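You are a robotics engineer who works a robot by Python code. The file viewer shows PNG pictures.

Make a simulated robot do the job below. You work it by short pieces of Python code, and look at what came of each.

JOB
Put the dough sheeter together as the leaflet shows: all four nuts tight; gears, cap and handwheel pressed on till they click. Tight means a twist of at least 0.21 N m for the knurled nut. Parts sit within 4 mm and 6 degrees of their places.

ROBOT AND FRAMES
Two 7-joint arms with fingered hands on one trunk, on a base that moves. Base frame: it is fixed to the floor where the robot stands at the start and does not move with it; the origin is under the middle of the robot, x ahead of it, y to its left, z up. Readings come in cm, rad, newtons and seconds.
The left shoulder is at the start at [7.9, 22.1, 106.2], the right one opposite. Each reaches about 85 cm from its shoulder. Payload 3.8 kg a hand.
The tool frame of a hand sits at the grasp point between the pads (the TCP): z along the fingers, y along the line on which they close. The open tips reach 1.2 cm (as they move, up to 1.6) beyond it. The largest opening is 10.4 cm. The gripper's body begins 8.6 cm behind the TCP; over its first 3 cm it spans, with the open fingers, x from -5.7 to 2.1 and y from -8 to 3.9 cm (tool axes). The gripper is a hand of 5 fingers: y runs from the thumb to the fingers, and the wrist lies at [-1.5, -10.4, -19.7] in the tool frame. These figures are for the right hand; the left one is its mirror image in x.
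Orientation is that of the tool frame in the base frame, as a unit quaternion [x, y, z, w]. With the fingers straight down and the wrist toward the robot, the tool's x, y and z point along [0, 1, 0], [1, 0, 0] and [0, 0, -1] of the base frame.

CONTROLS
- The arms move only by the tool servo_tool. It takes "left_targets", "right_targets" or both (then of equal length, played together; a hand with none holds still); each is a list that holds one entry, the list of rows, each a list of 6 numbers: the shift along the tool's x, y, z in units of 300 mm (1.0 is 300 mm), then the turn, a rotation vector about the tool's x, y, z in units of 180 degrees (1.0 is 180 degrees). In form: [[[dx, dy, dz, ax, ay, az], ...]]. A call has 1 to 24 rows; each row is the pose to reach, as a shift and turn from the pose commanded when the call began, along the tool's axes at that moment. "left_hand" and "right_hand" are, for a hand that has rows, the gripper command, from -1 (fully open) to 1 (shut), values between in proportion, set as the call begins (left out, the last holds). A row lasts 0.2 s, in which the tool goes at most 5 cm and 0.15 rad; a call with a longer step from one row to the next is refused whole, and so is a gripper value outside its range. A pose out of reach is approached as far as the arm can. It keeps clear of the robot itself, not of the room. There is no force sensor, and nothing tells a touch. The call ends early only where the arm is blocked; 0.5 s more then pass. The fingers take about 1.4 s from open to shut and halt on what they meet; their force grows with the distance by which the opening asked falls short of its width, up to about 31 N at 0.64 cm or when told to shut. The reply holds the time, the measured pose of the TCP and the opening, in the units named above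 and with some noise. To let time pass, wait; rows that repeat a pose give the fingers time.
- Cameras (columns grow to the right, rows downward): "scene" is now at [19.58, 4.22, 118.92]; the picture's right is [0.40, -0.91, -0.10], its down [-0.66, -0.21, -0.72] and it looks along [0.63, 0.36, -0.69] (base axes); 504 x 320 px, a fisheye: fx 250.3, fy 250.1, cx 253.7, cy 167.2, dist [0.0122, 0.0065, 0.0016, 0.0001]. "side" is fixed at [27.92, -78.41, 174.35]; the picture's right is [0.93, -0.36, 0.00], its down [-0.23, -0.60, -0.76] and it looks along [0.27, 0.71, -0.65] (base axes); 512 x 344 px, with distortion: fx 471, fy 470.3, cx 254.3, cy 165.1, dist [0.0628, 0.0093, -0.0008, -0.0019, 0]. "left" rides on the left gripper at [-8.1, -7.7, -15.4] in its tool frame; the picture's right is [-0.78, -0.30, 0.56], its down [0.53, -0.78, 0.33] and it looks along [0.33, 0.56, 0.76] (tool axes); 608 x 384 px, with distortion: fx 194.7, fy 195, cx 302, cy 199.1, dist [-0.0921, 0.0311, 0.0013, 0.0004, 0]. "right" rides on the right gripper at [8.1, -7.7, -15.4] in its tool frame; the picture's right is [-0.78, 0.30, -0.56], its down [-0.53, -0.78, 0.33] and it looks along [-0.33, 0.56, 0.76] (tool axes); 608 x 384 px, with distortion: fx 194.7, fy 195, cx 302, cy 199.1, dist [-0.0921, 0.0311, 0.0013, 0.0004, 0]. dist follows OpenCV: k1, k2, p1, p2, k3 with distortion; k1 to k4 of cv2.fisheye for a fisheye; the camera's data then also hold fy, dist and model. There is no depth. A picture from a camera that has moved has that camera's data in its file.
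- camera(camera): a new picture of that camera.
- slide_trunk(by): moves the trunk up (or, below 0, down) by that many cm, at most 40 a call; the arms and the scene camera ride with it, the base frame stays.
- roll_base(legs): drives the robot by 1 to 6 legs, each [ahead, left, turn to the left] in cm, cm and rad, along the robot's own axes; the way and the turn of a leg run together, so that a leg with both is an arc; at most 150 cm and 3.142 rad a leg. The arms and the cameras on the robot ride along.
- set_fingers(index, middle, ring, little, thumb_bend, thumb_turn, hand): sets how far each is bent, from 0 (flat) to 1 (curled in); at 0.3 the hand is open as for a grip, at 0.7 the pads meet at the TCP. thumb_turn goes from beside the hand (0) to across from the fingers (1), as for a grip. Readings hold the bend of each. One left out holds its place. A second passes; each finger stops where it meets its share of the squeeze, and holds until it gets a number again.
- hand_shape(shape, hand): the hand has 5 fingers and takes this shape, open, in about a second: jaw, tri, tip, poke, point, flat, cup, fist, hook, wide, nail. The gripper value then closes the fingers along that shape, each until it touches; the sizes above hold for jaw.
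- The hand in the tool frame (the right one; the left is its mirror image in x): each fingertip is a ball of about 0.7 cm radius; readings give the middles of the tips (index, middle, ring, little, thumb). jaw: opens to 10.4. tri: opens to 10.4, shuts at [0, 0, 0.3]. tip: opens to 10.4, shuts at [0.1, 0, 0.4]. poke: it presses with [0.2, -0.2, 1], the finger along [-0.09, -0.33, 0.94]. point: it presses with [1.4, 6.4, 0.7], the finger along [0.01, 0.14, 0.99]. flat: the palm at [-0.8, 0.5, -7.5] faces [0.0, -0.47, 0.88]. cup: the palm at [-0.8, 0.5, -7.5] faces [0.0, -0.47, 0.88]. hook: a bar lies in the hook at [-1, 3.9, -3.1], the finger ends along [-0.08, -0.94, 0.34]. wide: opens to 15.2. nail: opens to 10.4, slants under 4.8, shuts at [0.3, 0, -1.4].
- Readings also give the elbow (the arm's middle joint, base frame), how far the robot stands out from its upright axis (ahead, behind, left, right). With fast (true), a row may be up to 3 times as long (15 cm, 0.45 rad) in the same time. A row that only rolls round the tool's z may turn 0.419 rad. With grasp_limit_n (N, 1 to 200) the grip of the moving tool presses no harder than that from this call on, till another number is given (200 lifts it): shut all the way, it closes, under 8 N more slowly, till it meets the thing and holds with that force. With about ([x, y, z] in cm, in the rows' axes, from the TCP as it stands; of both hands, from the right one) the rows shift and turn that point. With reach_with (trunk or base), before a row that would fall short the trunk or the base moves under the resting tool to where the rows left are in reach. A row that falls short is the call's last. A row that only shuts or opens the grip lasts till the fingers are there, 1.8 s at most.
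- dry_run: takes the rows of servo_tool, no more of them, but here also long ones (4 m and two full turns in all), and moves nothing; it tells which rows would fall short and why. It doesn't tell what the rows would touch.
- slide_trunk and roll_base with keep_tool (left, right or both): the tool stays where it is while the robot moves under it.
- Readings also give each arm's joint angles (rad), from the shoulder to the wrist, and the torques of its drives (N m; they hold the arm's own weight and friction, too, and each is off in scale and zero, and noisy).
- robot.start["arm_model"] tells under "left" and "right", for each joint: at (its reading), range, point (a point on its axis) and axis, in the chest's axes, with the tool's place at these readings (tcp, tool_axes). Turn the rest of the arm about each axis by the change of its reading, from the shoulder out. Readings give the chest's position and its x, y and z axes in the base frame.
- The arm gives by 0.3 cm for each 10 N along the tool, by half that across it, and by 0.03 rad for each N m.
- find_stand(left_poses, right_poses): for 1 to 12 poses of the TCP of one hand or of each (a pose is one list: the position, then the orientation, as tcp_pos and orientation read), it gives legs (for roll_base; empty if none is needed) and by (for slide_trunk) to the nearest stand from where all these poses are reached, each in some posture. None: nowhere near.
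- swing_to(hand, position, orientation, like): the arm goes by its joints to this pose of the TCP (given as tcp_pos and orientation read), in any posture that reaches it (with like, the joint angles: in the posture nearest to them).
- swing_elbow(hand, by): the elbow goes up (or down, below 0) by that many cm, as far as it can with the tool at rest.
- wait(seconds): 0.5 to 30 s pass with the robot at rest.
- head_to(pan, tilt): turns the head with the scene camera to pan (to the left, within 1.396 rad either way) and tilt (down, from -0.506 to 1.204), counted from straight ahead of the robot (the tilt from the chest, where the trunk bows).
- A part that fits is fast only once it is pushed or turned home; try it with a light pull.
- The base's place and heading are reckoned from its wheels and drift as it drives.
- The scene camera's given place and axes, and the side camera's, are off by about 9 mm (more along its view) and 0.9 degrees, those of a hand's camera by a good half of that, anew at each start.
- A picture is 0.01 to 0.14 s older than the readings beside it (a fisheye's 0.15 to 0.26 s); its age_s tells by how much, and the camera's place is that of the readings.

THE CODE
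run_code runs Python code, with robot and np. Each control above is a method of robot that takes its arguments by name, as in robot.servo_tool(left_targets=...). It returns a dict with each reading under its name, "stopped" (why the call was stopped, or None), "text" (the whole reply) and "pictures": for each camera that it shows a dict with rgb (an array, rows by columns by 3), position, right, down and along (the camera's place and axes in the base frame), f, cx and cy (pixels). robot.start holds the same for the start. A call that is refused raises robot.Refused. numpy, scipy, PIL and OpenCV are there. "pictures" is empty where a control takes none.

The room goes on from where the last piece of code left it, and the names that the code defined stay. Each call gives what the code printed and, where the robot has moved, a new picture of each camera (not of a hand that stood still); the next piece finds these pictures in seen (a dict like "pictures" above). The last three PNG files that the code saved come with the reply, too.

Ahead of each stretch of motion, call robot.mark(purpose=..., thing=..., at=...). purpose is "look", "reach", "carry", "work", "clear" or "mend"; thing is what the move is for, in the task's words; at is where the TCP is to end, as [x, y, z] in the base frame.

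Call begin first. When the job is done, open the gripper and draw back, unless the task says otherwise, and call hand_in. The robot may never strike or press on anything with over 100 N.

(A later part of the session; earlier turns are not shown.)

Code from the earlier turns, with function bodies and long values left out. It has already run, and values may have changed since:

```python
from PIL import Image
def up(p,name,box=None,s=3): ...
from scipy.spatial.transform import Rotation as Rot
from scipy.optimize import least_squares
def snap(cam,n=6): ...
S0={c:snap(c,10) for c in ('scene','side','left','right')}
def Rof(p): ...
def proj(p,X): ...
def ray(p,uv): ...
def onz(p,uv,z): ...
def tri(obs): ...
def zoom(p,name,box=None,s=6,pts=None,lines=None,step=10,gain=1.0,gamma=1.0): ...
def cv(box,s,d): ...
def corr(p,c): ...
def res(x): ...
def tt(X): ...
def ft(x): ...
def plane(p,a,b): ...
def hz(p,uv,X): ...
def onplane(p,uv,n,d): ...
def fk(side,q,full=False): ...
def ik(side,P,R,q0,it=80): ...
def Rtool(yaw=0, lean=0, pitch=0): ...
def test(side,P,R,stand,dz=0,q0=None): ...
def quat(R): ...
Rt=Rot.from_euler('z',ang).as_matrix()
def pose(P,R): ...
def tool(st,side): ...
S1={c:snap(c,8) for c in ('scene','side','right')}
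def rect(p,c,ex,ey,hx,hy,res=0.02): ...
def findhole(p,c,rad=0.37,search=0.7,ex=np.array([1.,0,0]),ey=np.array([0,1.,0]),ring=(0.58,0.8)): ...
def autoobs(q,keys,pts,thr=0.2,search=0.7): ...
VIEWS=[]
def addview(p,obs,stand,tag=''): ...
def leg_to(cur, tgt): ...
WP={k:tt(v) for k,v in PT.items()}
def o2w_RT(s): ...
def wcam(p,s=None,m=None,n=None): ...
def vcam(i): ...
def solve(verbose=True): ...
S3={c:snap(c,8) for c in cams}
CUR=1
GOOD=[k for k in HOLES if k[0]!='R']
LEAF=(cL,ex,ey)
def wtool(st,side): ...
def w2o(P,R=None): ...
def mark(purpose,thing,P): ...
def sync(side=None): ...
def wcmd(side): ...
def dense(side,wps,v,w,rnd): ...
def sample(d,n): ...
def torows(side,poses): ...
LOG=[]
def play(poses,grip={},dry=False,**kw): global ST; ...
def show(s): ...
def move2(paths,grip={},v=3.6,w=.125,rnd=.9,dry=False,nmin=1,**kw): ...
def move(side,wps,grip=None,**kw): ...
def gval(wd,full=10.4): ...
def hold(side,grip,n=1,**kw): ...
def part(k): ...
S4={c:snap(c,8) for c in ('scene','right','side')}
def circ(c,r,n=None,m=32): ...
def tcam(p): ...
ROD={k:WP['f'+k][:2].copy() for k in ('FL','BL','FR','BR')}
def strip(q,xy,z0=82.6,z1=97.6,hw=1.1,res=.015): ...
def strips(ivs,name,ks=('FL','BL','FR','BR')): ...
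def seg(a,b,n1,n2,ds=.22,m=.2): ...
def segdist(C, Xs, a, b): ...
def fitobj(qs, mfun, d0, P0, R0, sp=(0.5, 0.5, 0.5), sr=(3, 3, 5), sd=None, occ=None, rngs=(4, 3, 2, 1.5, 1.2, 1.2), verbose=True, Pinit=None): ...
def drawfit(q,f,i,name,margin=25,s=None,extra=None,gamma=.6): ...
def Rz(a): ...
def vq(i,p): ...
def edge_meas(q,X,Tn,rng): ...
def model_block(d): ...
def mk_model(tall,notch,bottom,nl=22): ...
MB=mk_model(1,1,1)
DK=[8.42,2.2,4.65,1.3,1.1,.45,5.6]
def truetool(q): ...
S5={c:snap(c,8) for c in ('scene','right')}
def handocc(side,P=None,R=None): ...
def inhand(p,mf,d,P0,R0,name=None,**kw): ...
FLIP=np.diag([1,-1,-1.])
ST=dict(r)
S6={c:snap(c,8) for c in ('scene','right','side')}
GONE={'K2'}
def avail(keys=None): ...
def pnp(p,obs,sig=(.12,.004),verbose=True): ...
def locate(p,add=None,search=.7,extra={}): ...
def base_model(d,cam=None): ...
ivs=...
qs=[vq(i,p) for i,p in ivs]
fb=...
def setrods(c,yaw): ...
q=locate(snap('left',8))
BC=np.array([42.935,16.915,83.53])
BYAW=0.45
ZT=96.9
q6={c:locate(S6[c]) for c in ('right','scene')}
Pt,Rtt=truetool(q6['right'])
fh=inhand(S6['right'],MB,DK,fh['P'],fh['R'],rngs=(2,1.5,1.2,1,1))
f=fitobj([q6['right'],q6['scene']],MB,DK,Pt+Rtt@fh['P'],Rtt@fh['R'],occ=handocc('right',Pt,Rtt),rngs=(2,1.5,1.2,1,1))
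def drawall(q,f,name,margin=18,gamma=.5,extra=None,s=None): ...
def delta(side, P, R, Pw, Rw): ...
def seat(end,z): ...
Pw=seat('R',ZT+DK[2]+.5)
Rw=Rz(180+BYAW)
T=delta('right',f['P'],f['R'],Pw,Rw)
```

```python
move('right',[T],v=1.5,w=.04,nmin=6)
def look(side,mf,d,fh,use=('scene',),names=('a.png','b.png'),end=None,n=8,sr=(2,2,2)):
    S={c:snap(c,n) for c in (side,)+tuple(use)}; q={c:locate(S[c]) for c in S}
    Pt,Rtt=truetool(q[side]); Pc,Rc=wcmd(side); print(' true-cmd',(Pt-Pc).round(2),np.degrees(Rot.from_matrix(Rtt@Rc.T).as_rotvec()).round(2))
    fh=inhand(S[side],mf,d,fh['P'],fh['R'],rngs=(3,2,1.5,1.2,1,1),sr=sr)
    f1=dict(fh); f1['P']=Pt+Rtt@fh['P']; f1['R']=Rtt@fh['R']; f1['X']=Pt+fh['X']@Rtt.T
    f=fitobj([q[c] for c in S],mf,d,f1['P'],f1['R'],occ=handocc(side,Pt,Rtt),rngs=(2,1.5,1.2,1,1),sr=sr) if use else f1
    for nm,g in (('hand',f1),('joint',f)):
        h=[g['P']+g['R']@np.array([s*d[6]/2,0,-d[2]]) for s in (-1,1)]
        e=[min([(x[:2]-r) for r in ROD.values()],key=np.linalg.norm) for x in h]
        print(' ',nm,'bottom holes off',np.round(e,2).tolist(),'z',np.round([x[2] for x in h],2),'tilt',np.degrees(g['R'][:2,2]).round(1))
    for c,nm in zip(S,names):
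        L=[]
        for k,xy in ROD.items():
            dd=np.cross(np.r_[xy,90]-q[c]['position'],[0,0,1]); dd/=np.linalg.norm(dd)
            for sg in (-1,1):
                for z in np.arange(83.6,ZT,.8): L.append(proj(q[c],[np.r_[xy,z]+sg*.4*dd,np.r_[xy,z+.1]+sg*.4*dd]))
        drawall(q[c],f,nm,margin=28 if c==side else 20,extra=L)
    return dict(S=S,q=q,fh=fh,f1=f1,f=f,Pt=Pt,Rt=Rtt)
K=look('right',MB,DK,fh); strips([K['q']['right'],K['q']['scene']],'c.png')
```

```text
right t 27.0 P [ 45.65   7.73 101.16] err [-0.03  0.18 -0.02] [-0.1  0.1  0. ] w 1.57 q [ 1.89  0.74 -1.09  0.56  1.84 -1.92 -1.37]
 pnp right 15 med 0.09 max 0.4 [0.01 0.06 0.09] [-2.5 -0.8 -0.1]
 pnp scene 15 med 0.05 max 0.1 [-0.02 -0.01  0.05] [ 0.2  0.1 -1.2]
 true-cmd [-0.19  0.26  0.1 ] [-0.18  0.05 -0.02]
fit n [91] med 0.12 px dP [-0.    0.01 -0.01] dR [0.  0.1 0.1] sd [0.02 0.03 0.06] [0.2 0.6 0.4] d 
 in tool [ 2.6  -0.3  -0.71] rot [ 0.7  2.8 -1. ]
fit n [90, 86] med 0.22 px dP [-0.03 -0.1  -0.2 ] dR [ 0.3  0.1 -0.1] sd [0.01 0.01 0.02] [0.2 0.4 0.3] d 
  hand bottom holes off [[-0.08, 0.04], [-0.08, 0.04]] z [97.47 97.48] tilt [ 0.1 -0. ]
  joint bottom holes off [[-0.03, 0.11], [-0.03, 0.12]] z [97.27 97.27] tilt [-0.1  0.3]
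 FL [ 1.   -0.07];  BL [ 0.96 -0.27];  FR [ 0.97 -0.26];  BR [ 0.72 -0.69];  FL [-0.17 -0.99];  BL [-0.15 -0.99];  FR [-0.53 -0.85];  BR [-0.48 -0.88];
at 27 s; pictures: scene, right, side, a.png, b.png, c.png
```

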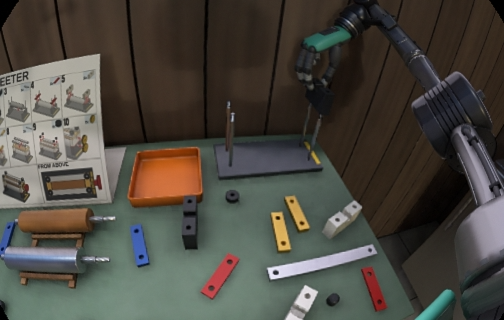

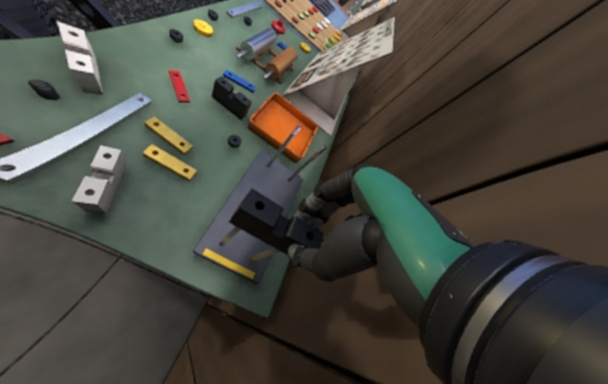

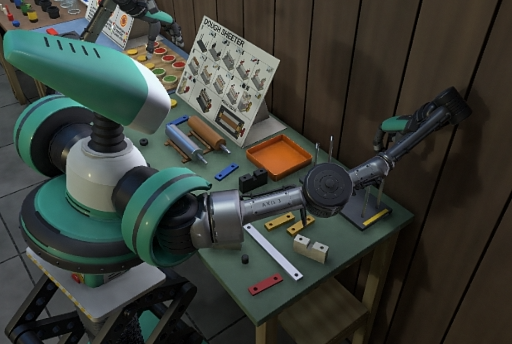

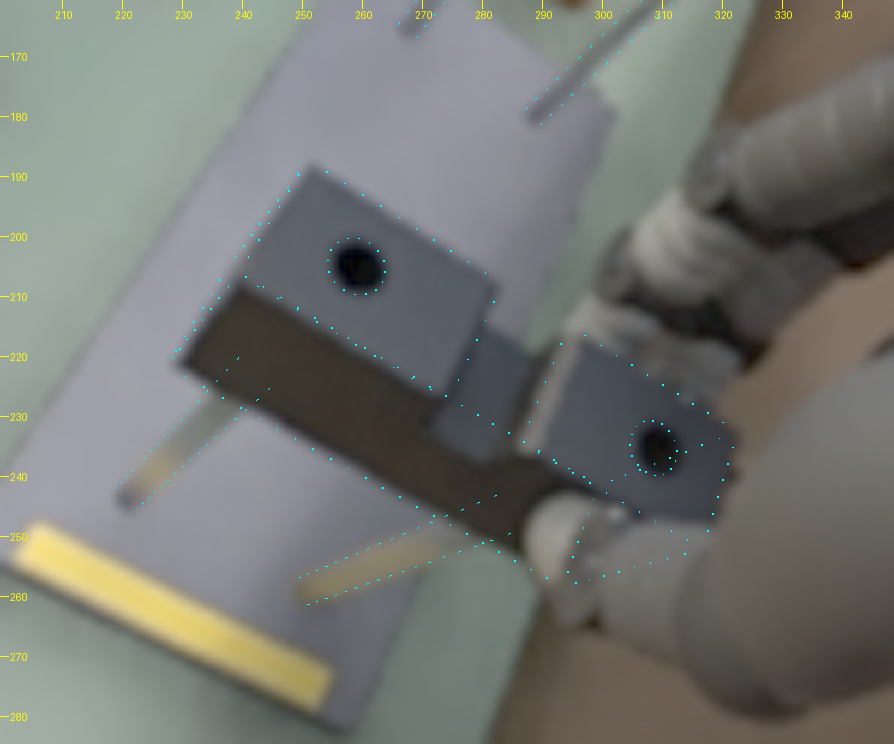

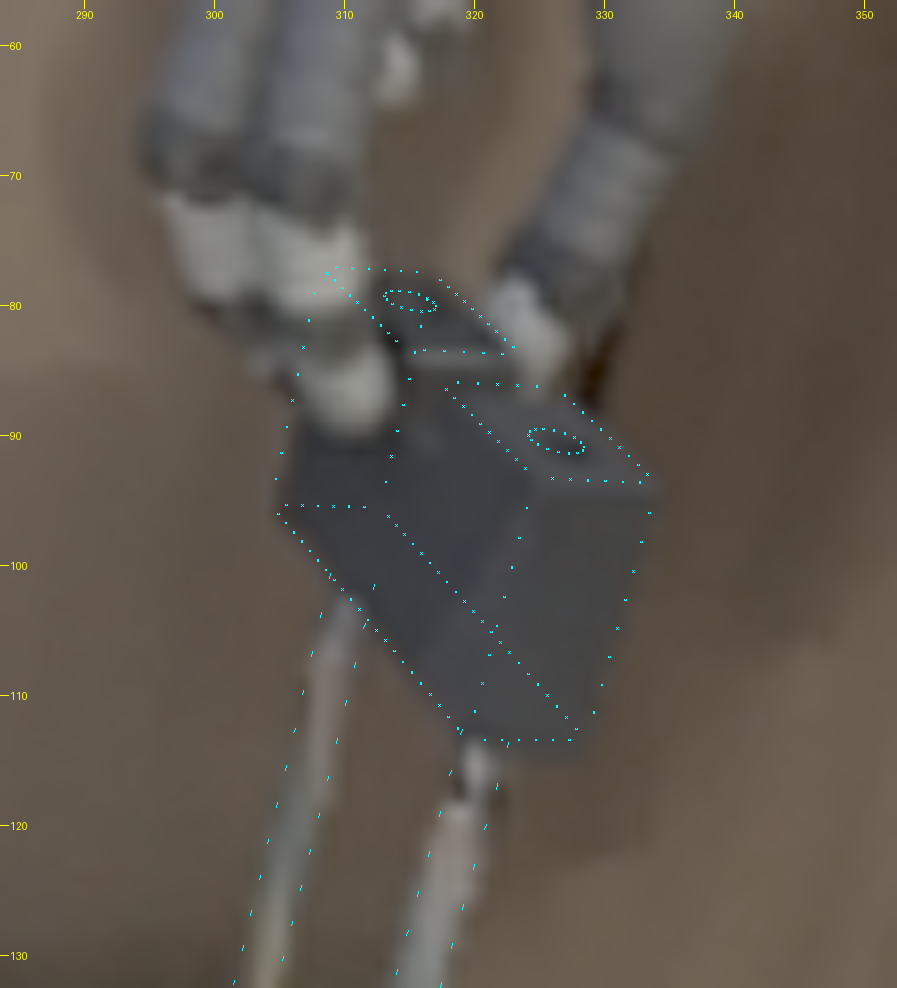

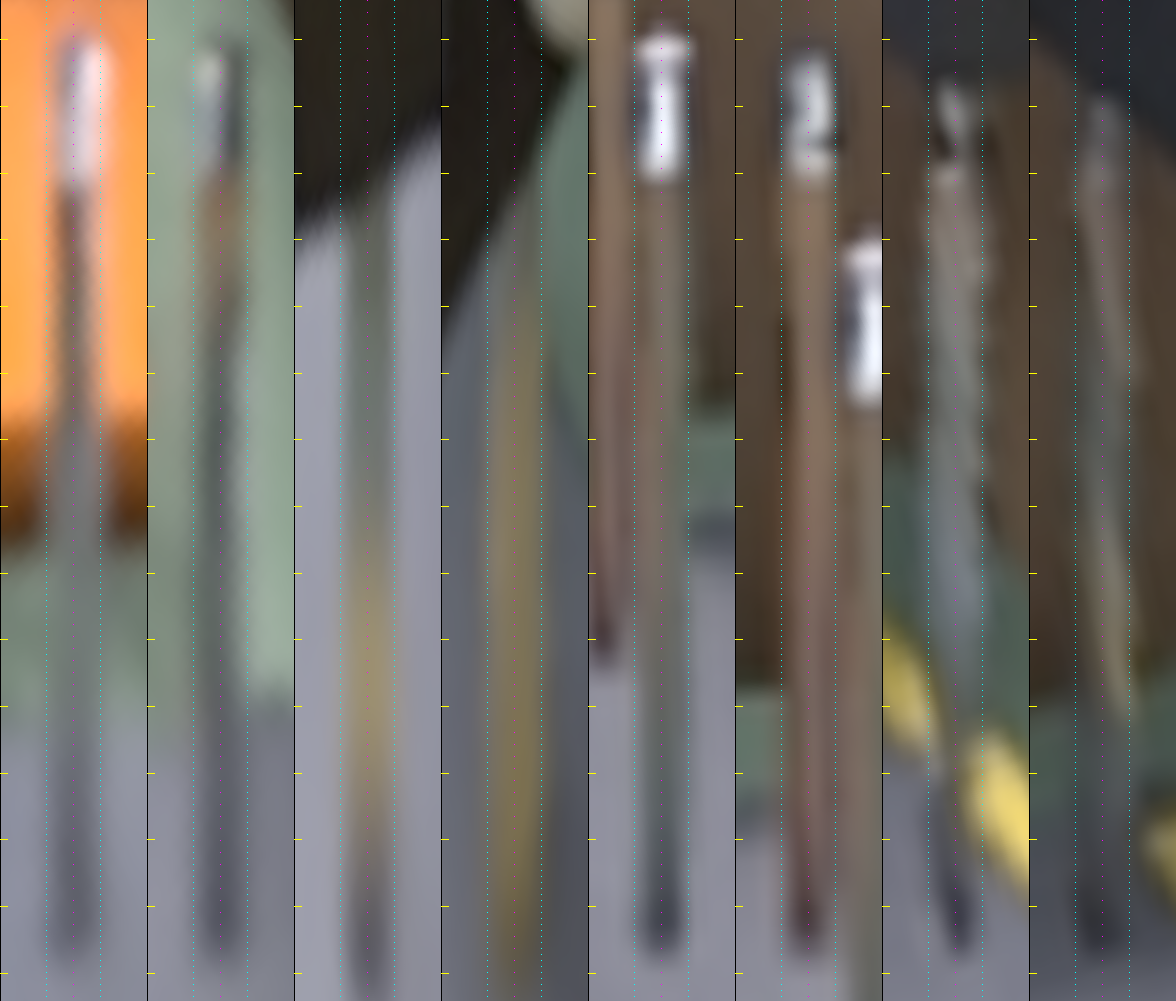

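```python
def rel(side,steps,grip=None,**kw):
    P,R=wcmd(side); return play({side:[(P+np.array(s,float),R) for s in steps]},{side:grip},**kw)
rel('right',[(.09,-.05,0),(.09,-.05,-.1),(.09,-.05,-.3),(.09,-.05,-.55),(.09,-.05,-.8),(.09,-.05,-1.0)])
print(ST['right_joint torques'],LOG[-2][1]['right_joint torques'])
K=look('right',MB,DK,K['fh'])
```

```text
right t 28.6 P [ 45.57   7.66 100.14] err [-0.19  0.16 -0.04] [-0.2  0.2 -0.1] w 1.57 q [ 1.87  0.75 -1.09  0.57  1.84 -1.9  -1.38]
[19.08, -0.42, 6.39, 1.87, 1.08, 0.12, 0.01] [18.78, 0.09, 5.71, 2.04, 0.92, 0.1, 0.03]
 pnp right 15 med 0.09 max 0.3 [0.06 0.11 0.09] [-2.   1.7  0.5]
 pnp scene 15 med 0.05 max 0.1 [-0.03 -0.03  0.04] [ 0.5 -0.1 -1. ]
 true-cmd [-0.08  0.22  0.09] [-0.29  0.04 -0.03]
fit n [85] med 0.10 px dP [-0.02  0.    0.06] dR [ 0.1 -1.2 -0.1] sd [0.02 0.04 0.07] [0.2 0.6 0.4] d 
 in tool [ 2.58 -0.3  -0.77] rot [ 0.8  1.6 -1. ]
fit n [83, 86] med 0.16 px dP [-0.03 -0.07 -0.15] dR [ 0.2 -0.1 -0. ] sd [0.01 0.02 0.03] [0.2 0.4 0.3] d 
  hand bottom holes off [[0.05, -0.07], [0.05, -0.06]] z [96.45 96.58] tilt [1.3 0.2]
  joint bottom holes off [[0.07, -0.01], [0.07, -0.01]] z [96.3  96.43] tilt [1.4 0.4]
at 29 s; pictures: scene, right, side, a.png, b.png
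```

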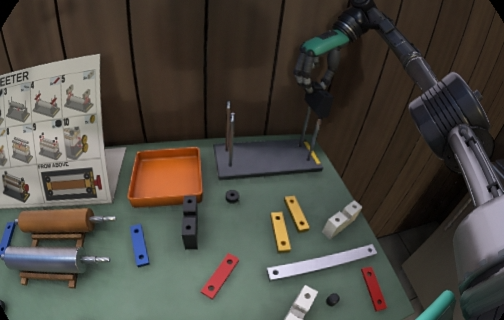

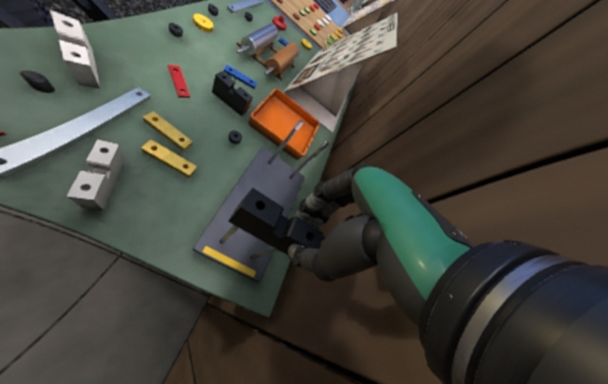

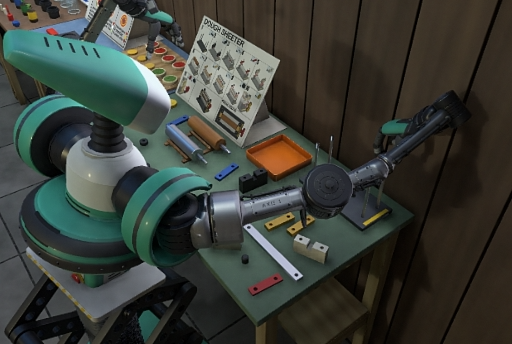

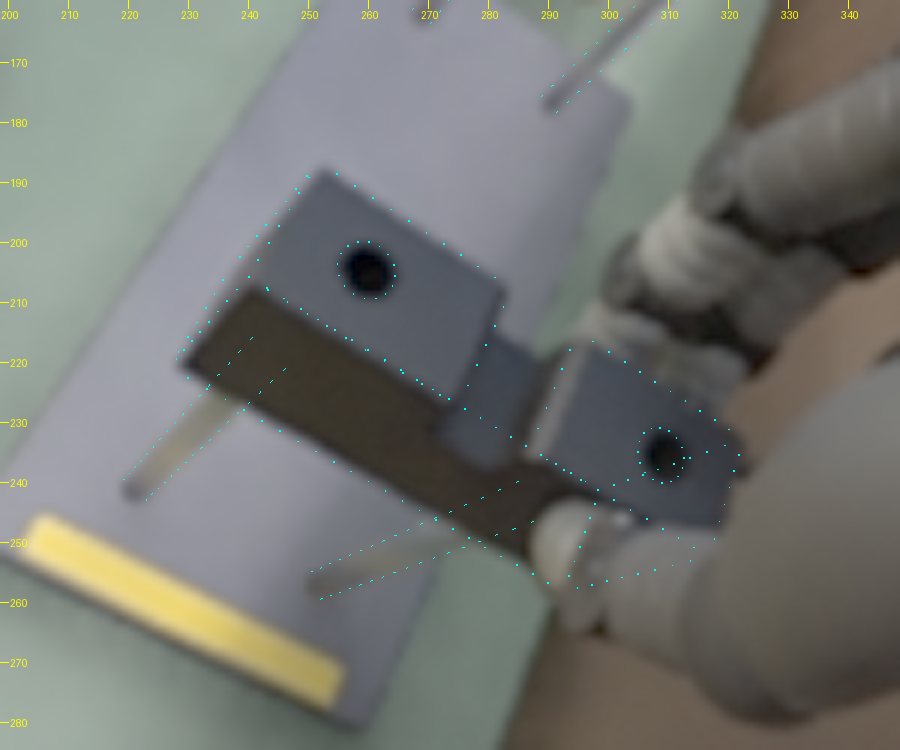

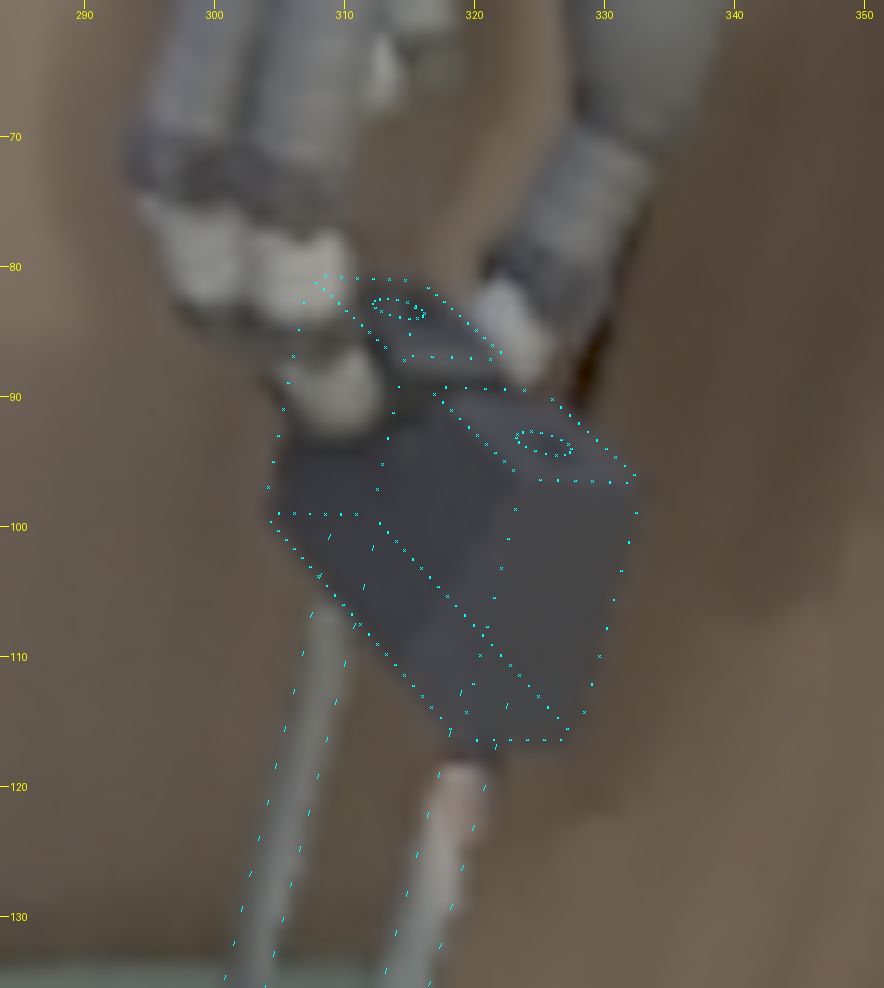

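```python
rel('right',[(-.04,.04,-.15),(-.04,.04,-.4),(-.04,.04,-.65),(-.04,.04,-.9)])
print(ST['right_joint torques'])
K=look('right',MB,DK,K['fh'],sr=(3,5,3))
```

```text
right t 29.6 P [45.6   7.62 99.19] err [-0.12  0.08 -0.09] [-0.1  0.1 -0.1] w 1.57 q [ 1.84  0.77 -1.08  0.61  1.84 -1.88 -1.37]
[19.09, -0.45, 6.13, 1.64, 0.95, 0.03, -0.05]
 pnp right 14 med 0.09 max 0.4 [-0.12  0.13  0.21] [-1.1  0.9  1.1]
 pnp scene 15 med 0.06 max 0.2 [-0.02 -0.    0.04] [ 0.3  0.1 -1.1]
 true-cmd [-0.16  0.1  -0.03] [-0.21  0.07 -0.07]
fit n [88] med 0.10 px dP [ 0.01 -0.01 -0.08] dR [-0.1  1.4 -0. ] sd [0.02 0.04 0.07] [0.2 0.6 0.4] d 
 in tool [ 2.59 -0.29 -0.69] rot [ 0.7  3.  -1.1]
fit n [87, 82] med 0.17 px dP [-0.01 -0.04 -0.07] dR [ 0.1  0.1 -0.1] sd [0.01 0.02 0.03] [0.2 0.4 0.3] d 
  hand bottom holes off [[0.02, -0.13], [0.02, -0.12]] z [95.43 95.42] tilt [-0.1  0. ]
  joint bottom holes off [[0.04, -0.1], [0.04, -0.09]] z [95.36 95.34] tilt [-0.2  0.1]
at 30 s; pictures: scene, right, side, a.png, b.png
```

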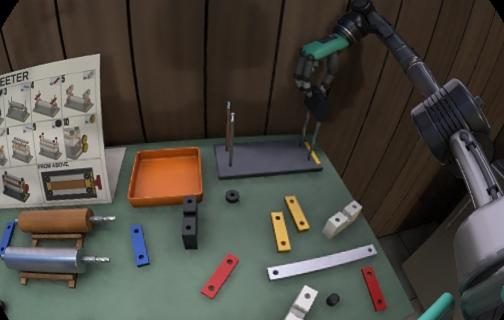

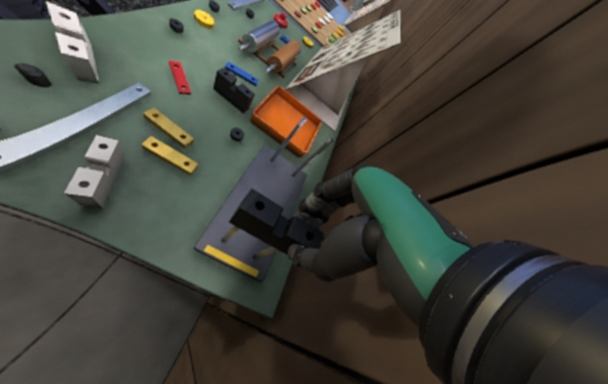

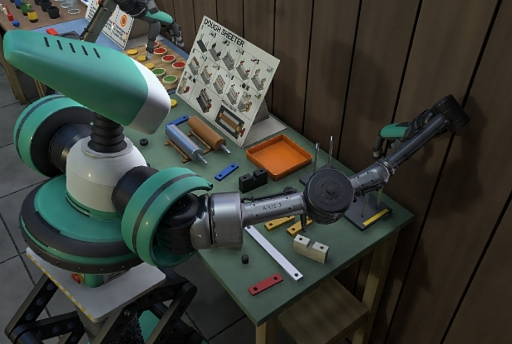

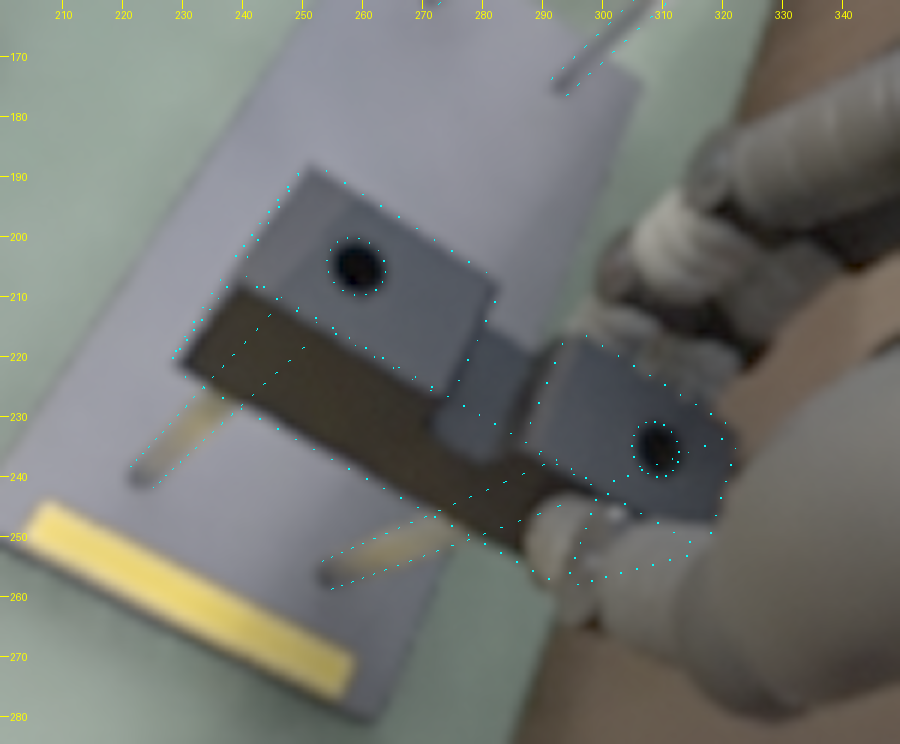

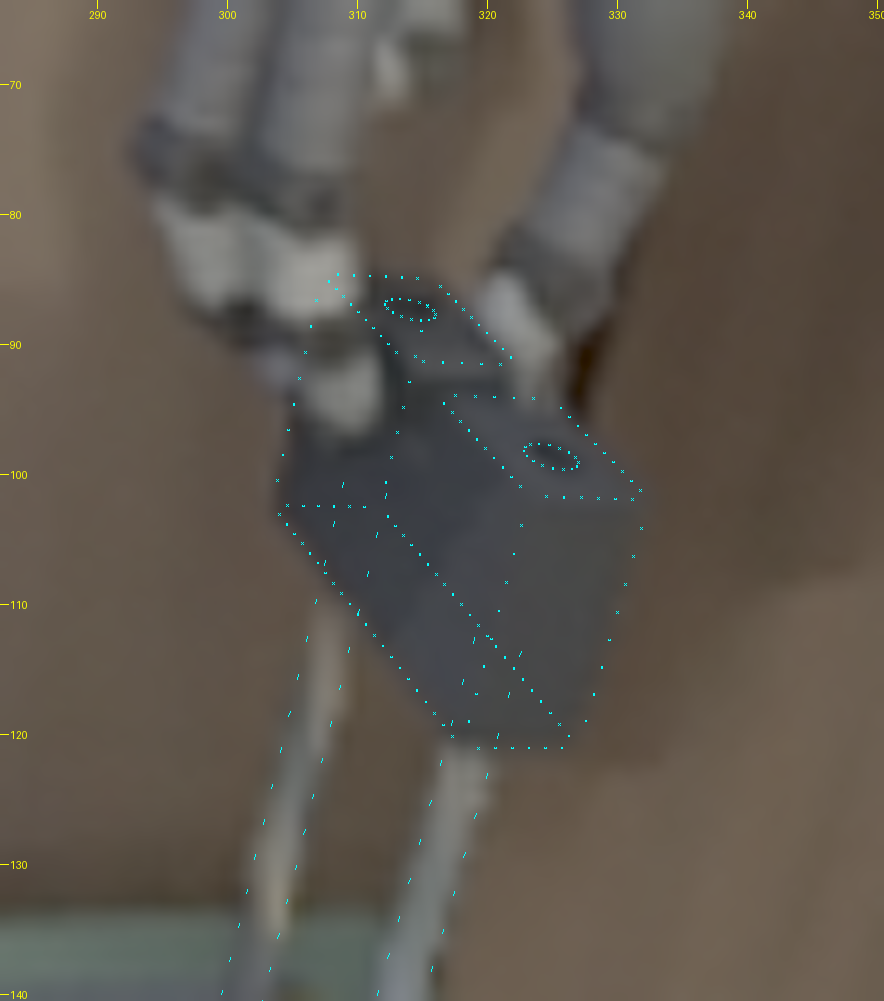

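```python
P,R=wcmd('right'); move('right',[(P+[0,.06,-9.1],R)],v=1.4)
print(ST['right_joint torques'])
K=look('right',MB,DK,K['fh'],sr=(3,5,3))
zoom(K['S']['scene'],'c.png',(270,60,370,190),8,gamma=.5)
```

```text
right t 31.9 P [45.79  7.68 90.16] err [ 0.06  0.08 -0.02] [-0.2  0.2 -0.1] w 1.62 q [ 1.64  0.84 -1.09  0.73  1.9  -1.73 -1.43]
[19.5, 1.53, 7.18, 1.16, 0.94, 0.27, -0.11]
 pnp right 10 med 0.09 max 0.2 [-0.11 -0.14 -0.05] [-1.   0.4 -0. ]
 pnp scene 15 med 0.07 max 0.2 [-0.01 -0.02  0.05] [ 0.3  0.5 -0.8]
 true-cmd [-0.11  0.08  0.11] [-0.29  0.06 -0.03]
fit n [78] med 0.12 px dP [ 0.05 -0.05  0.13] dR [ 0.6  0.4 -1.7] sd [0.02 0.05 0.08] [0.3 0.5 0.4] d 
 in tool [ 2.64 -0.24 -0.82] rot [ 1.3  3.4 -2.8]
fit n [75, 80] med 0.19 px dP [-0.04 -0.13 -0.25] dR [ 0.3 -1.   0.7] sd [0.01 0.02 0.03] [0.2 0.4 0.3] d 
  hand bottom holes off [[0.05, -0.19], [0.05, -0.01]] z [86.61 86.57] tilt [-0.4  0.7]
  joint bottom holes off [[0.01, -0.05], [0.01, 0.06]] z [86.31 86.36] tilt [0.5 1. ]
at 32 s; pictures: scene, right, side, a.png, b.png, c.png
```

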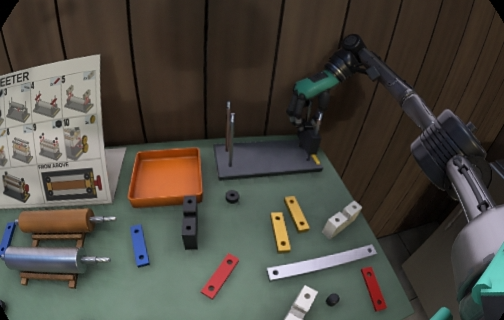

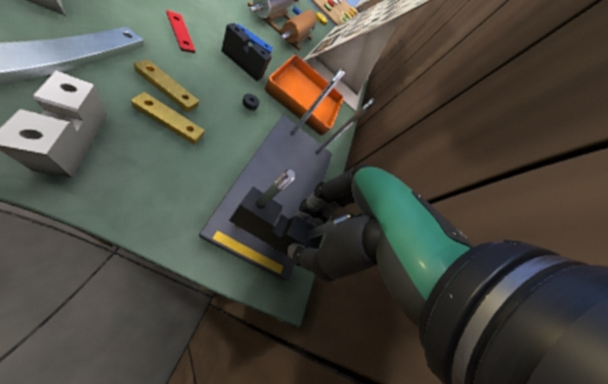

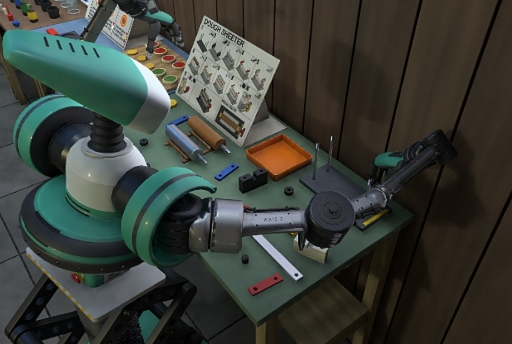

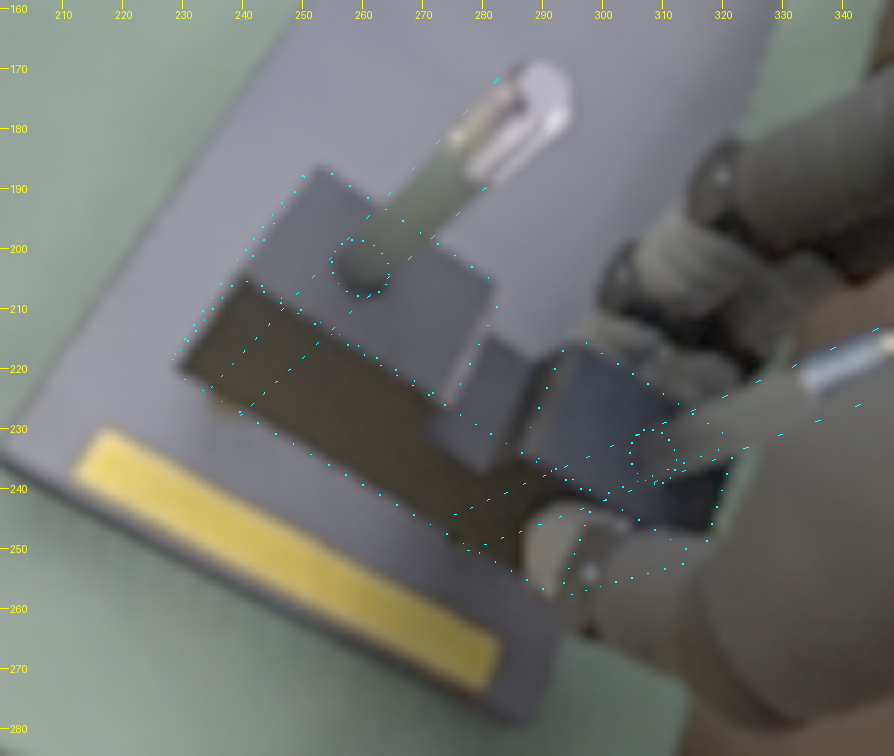

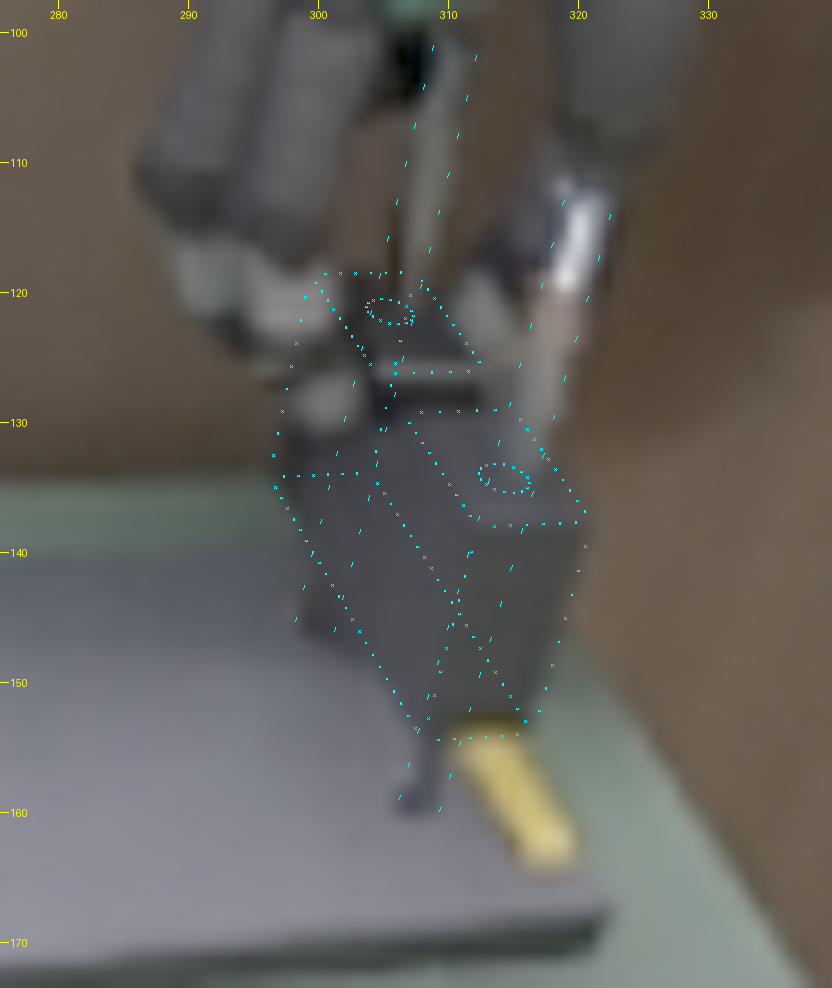

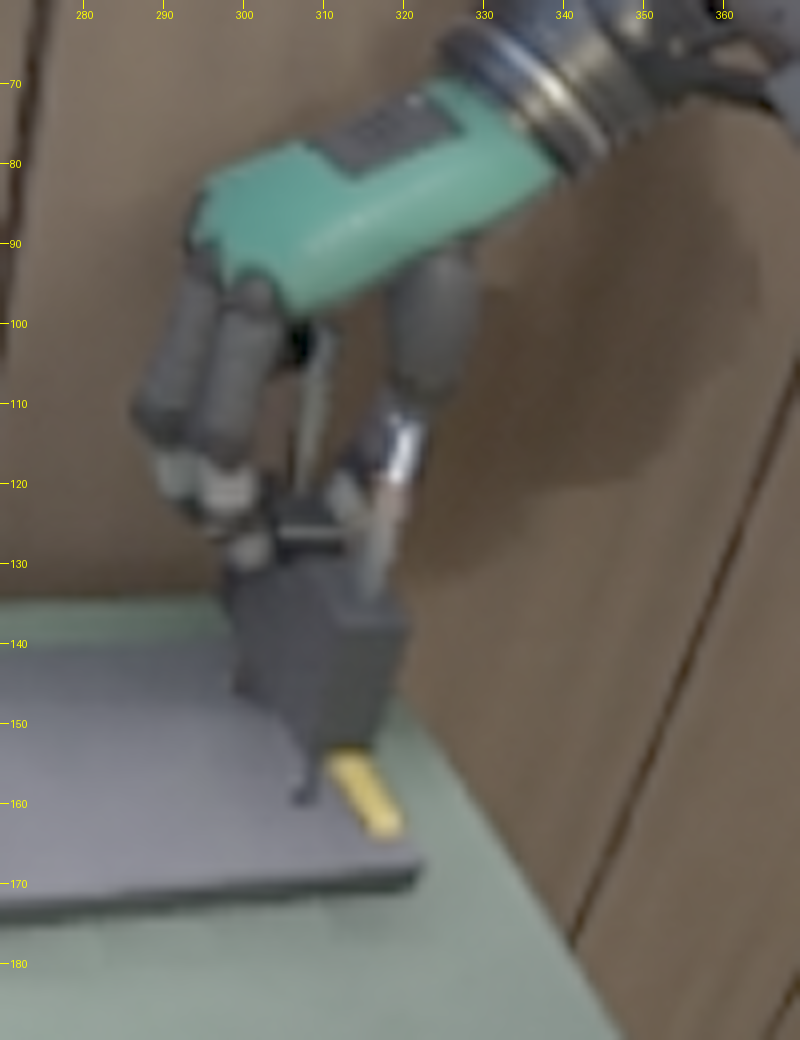

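```python
addview(K['S']['right'],{k:v for k,v in autoobs(K['q']['right'],avail(),WP,search=.4,thr=.28).items()},CUR,'low')
rel('right',[(0,0,-.4),(0,0,-.8),(0,0,-1.0)])
P,R=wcmd('right'); mark('clear','black bearing block',P+[0,0,11])
hold('right',gval(4.0))
c,a=part('K1'); Rg=Rtool(a+90); OFF={'right':np.array([-.12,.15,.08])}; Pg=c-2.15*Rg[:,0]+np.array([0,0,-0.7])-OFF['right']; print(c,a,Pg)
mark('reach','second black bearing block',Pg)
move('right',[(P+[0,0,10.5],R),(P+[-7,9,12],R),(Pg+[0,-3,14],Rg),(Pg+[0,0,7],Rg),(Pg,Rg,.55)])
S={c:snap(c,8) for c in ('scene','right')}; q=locate(S['right'],add='preK1')
print('K1 in tool',(lambda P,R:(R.T@(c-P)))(*truetool(q)))
zoom(S['scene'],'a.png',(170,90,350,260),7,gamma=.6)
```

```text
right t 32.9 P [45.62  7.65 89.09] err [-0.1   0.06 -0.09] [-0.2  0.2 -0.1] w 1.67 q [ 1.62  0.85 -1.09  0.75  1.9  -1.71 -1.43]
right t 34.6 P [45.64  7.66 89.04] err [-0.09  0.06 -0.14] [-0.2  0.2 -0.1] w 3.92 q [ 1.62  0.84 -1.09  0.74  1.9  -1.71 -1.43]
[25.035 35.77  86.768] -4.213945564031078 [27.299 35.462 85.988]
right t 39.3 P [27.24 35.55 85.99] err [-0.06  0.09  0.  ] [-0.1  0.1 -0.1] w 3.92 q [ 1.49  0.96 -1.26  1.99  1.63 -1.07 -0.33]
 pnp right 6 med 0.04 max 0.2 [-0.14 -0.02 -0.08] [-0.6 -1.3 -1.1]
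K1 in tool [ 2.079 -0.02  -0.773]
at 39 s; pictures: scene, right, side, a.png
```

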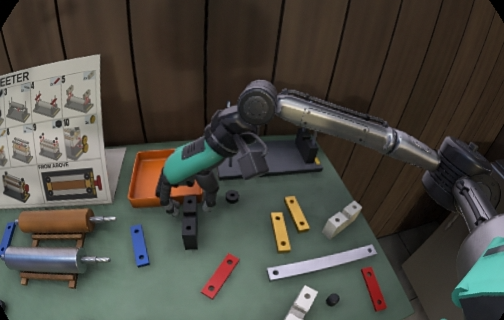

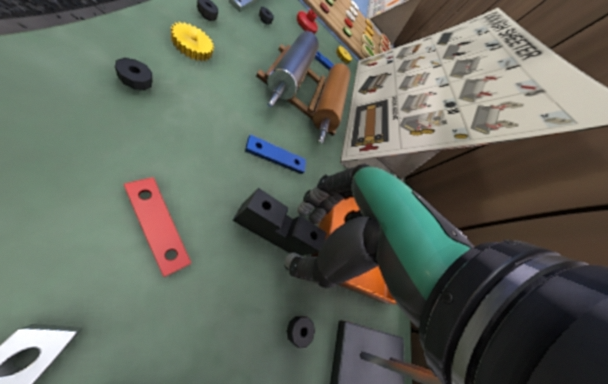

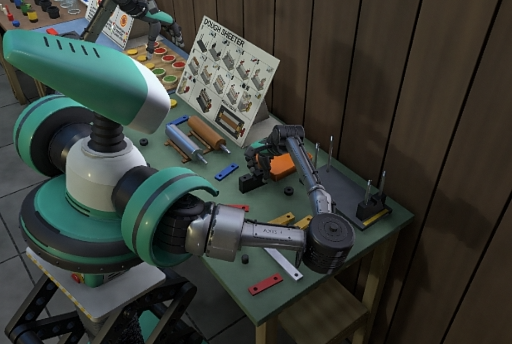

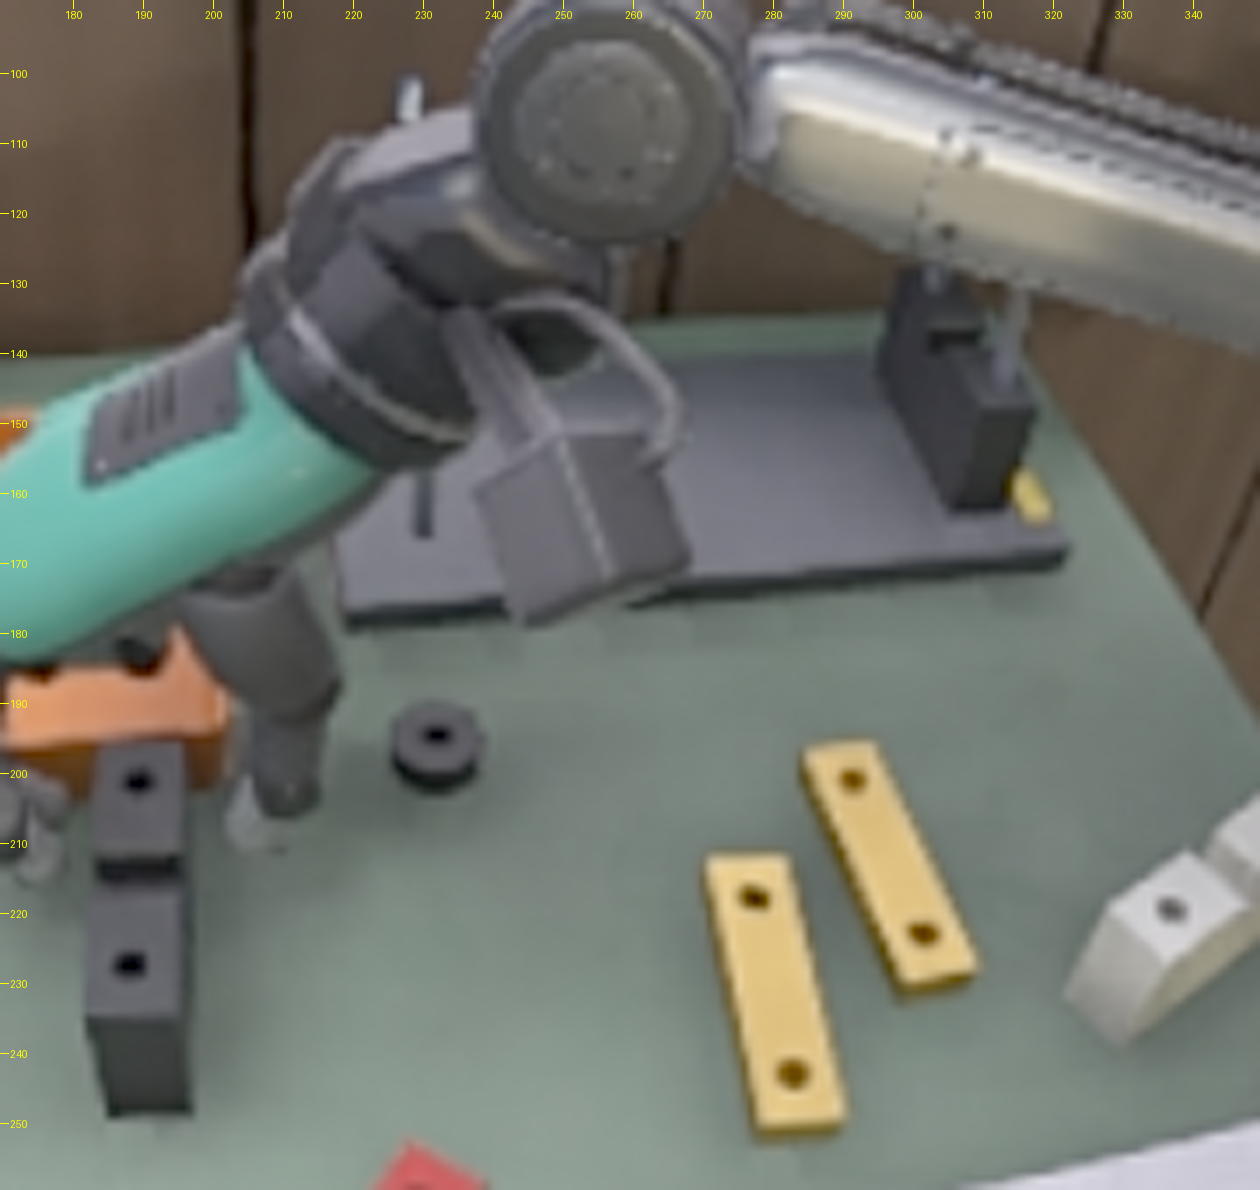

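```python
SK1=S; qK1=q
hold('right',1.0,n=1,grasp_limit_n=14); print(ST['right_fingertips'])
GONE.add('K1')
Pin=np.array([2.15,-.1,-.7]); Rin=FLIP@Rot.from_rotvec(np.radians([.7,2.5,-1])).as_matrix()
def cmd_for(side,Pin,Rin,Pw,Rw):
    R=Rw@Rin.T; return Pw-R@Pin-OFF[side],R
Pw=seat('L',ZT+DK[2]+.9); Rw=Rz(180+BYAW); T=cmd_for('right',Pin,Rin,Pw,Rw)
mark('carry','second black bearing block',T[0]+[0,0,-12.5])
move('right',[(Pg+[0,0,4],Rg,.6),(Pg+[0,-1,12],Rg),(T[0]+[-12,4,2],T[1]),(T[0]+[-3,0,1],T[1]),(T[0],T[1],.5)])
K=look('right',MB,DK,dict(P=Pin,R=Rin),sr=(3,5,3)); strips([K['q']['right'],K['q']['scene']],'c.png',ks=('FL','BL'))
```

```text
right t 41.0 P [27.22 35.54 85.99] err [-0.08  0.08  0.  ] [-0.1  0.1 -0.1] w 1.79 q [ 1.49  0.96 -1.26  2.    1.63 -1.07 -0.33]
[[0.85, 1.63, 0.31], [-0.9, 1.61, 0.3], [-2.45, -0.64, -6.03], [-3.63, -0.83, -6.61], [0.0, -1.62, 0.32]]
right t 44.2 P [ 45.04  26.56 101.52] err [-0.06  0.11 -0.06] [-0.3  0.1  0.2] w 1.73 q [ 1.83  0.59 -1.12  0.9   1.89 -1.66 -0.98]
 pnp right 10 med 0.09 max 0.5 [-0.01  0.21 -0.11] [-3.6  1.   0.7]
 pnp scene 13 med 0.05 max 0.2 [0.01 0.01 0.02] [ 0.  -0.  -1.3]
 true-cmd [-0.16  0.22 -0.07] [-0.49  0.08  0.22]
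fit n [78] med 0.12 px dP [-0.01 -0.08 -0.11] dR [ 0.2  0.  -1.4] sd [0.02 0.05 0.08] [0.3 0.6 0.4] d 
 in tool [ 2.13 -0.02 -0.59] rot [ 0.9  2.5 -2.4]
fit n [79, 106] med 0.17 px dP [ 0.01 -0.02 -0.04] dR [ 0.1  0.4 -0.2] sd [0.01 0.01 0.02] [0.2 0.3 0.3] d 
  hand bottom holes off [[-0.03, 0.03], [-0.03, 0.15]] z [97.54 97.55] tilt [0.1 0.7]
  joint bottom holes off [[-0.01, 0.04], [-0.01, 0.17]] z [97.52 97.49] tilt [-0.3  0.8]
 FL [ 0.95 -0.3 ];  BL [ 0.71 -0.71];  FL [-0.17 -0.99];  BL [-0.15 -0.99];
at 44 s; pictures: scene, right, side, a.png, b.png, c.png
```

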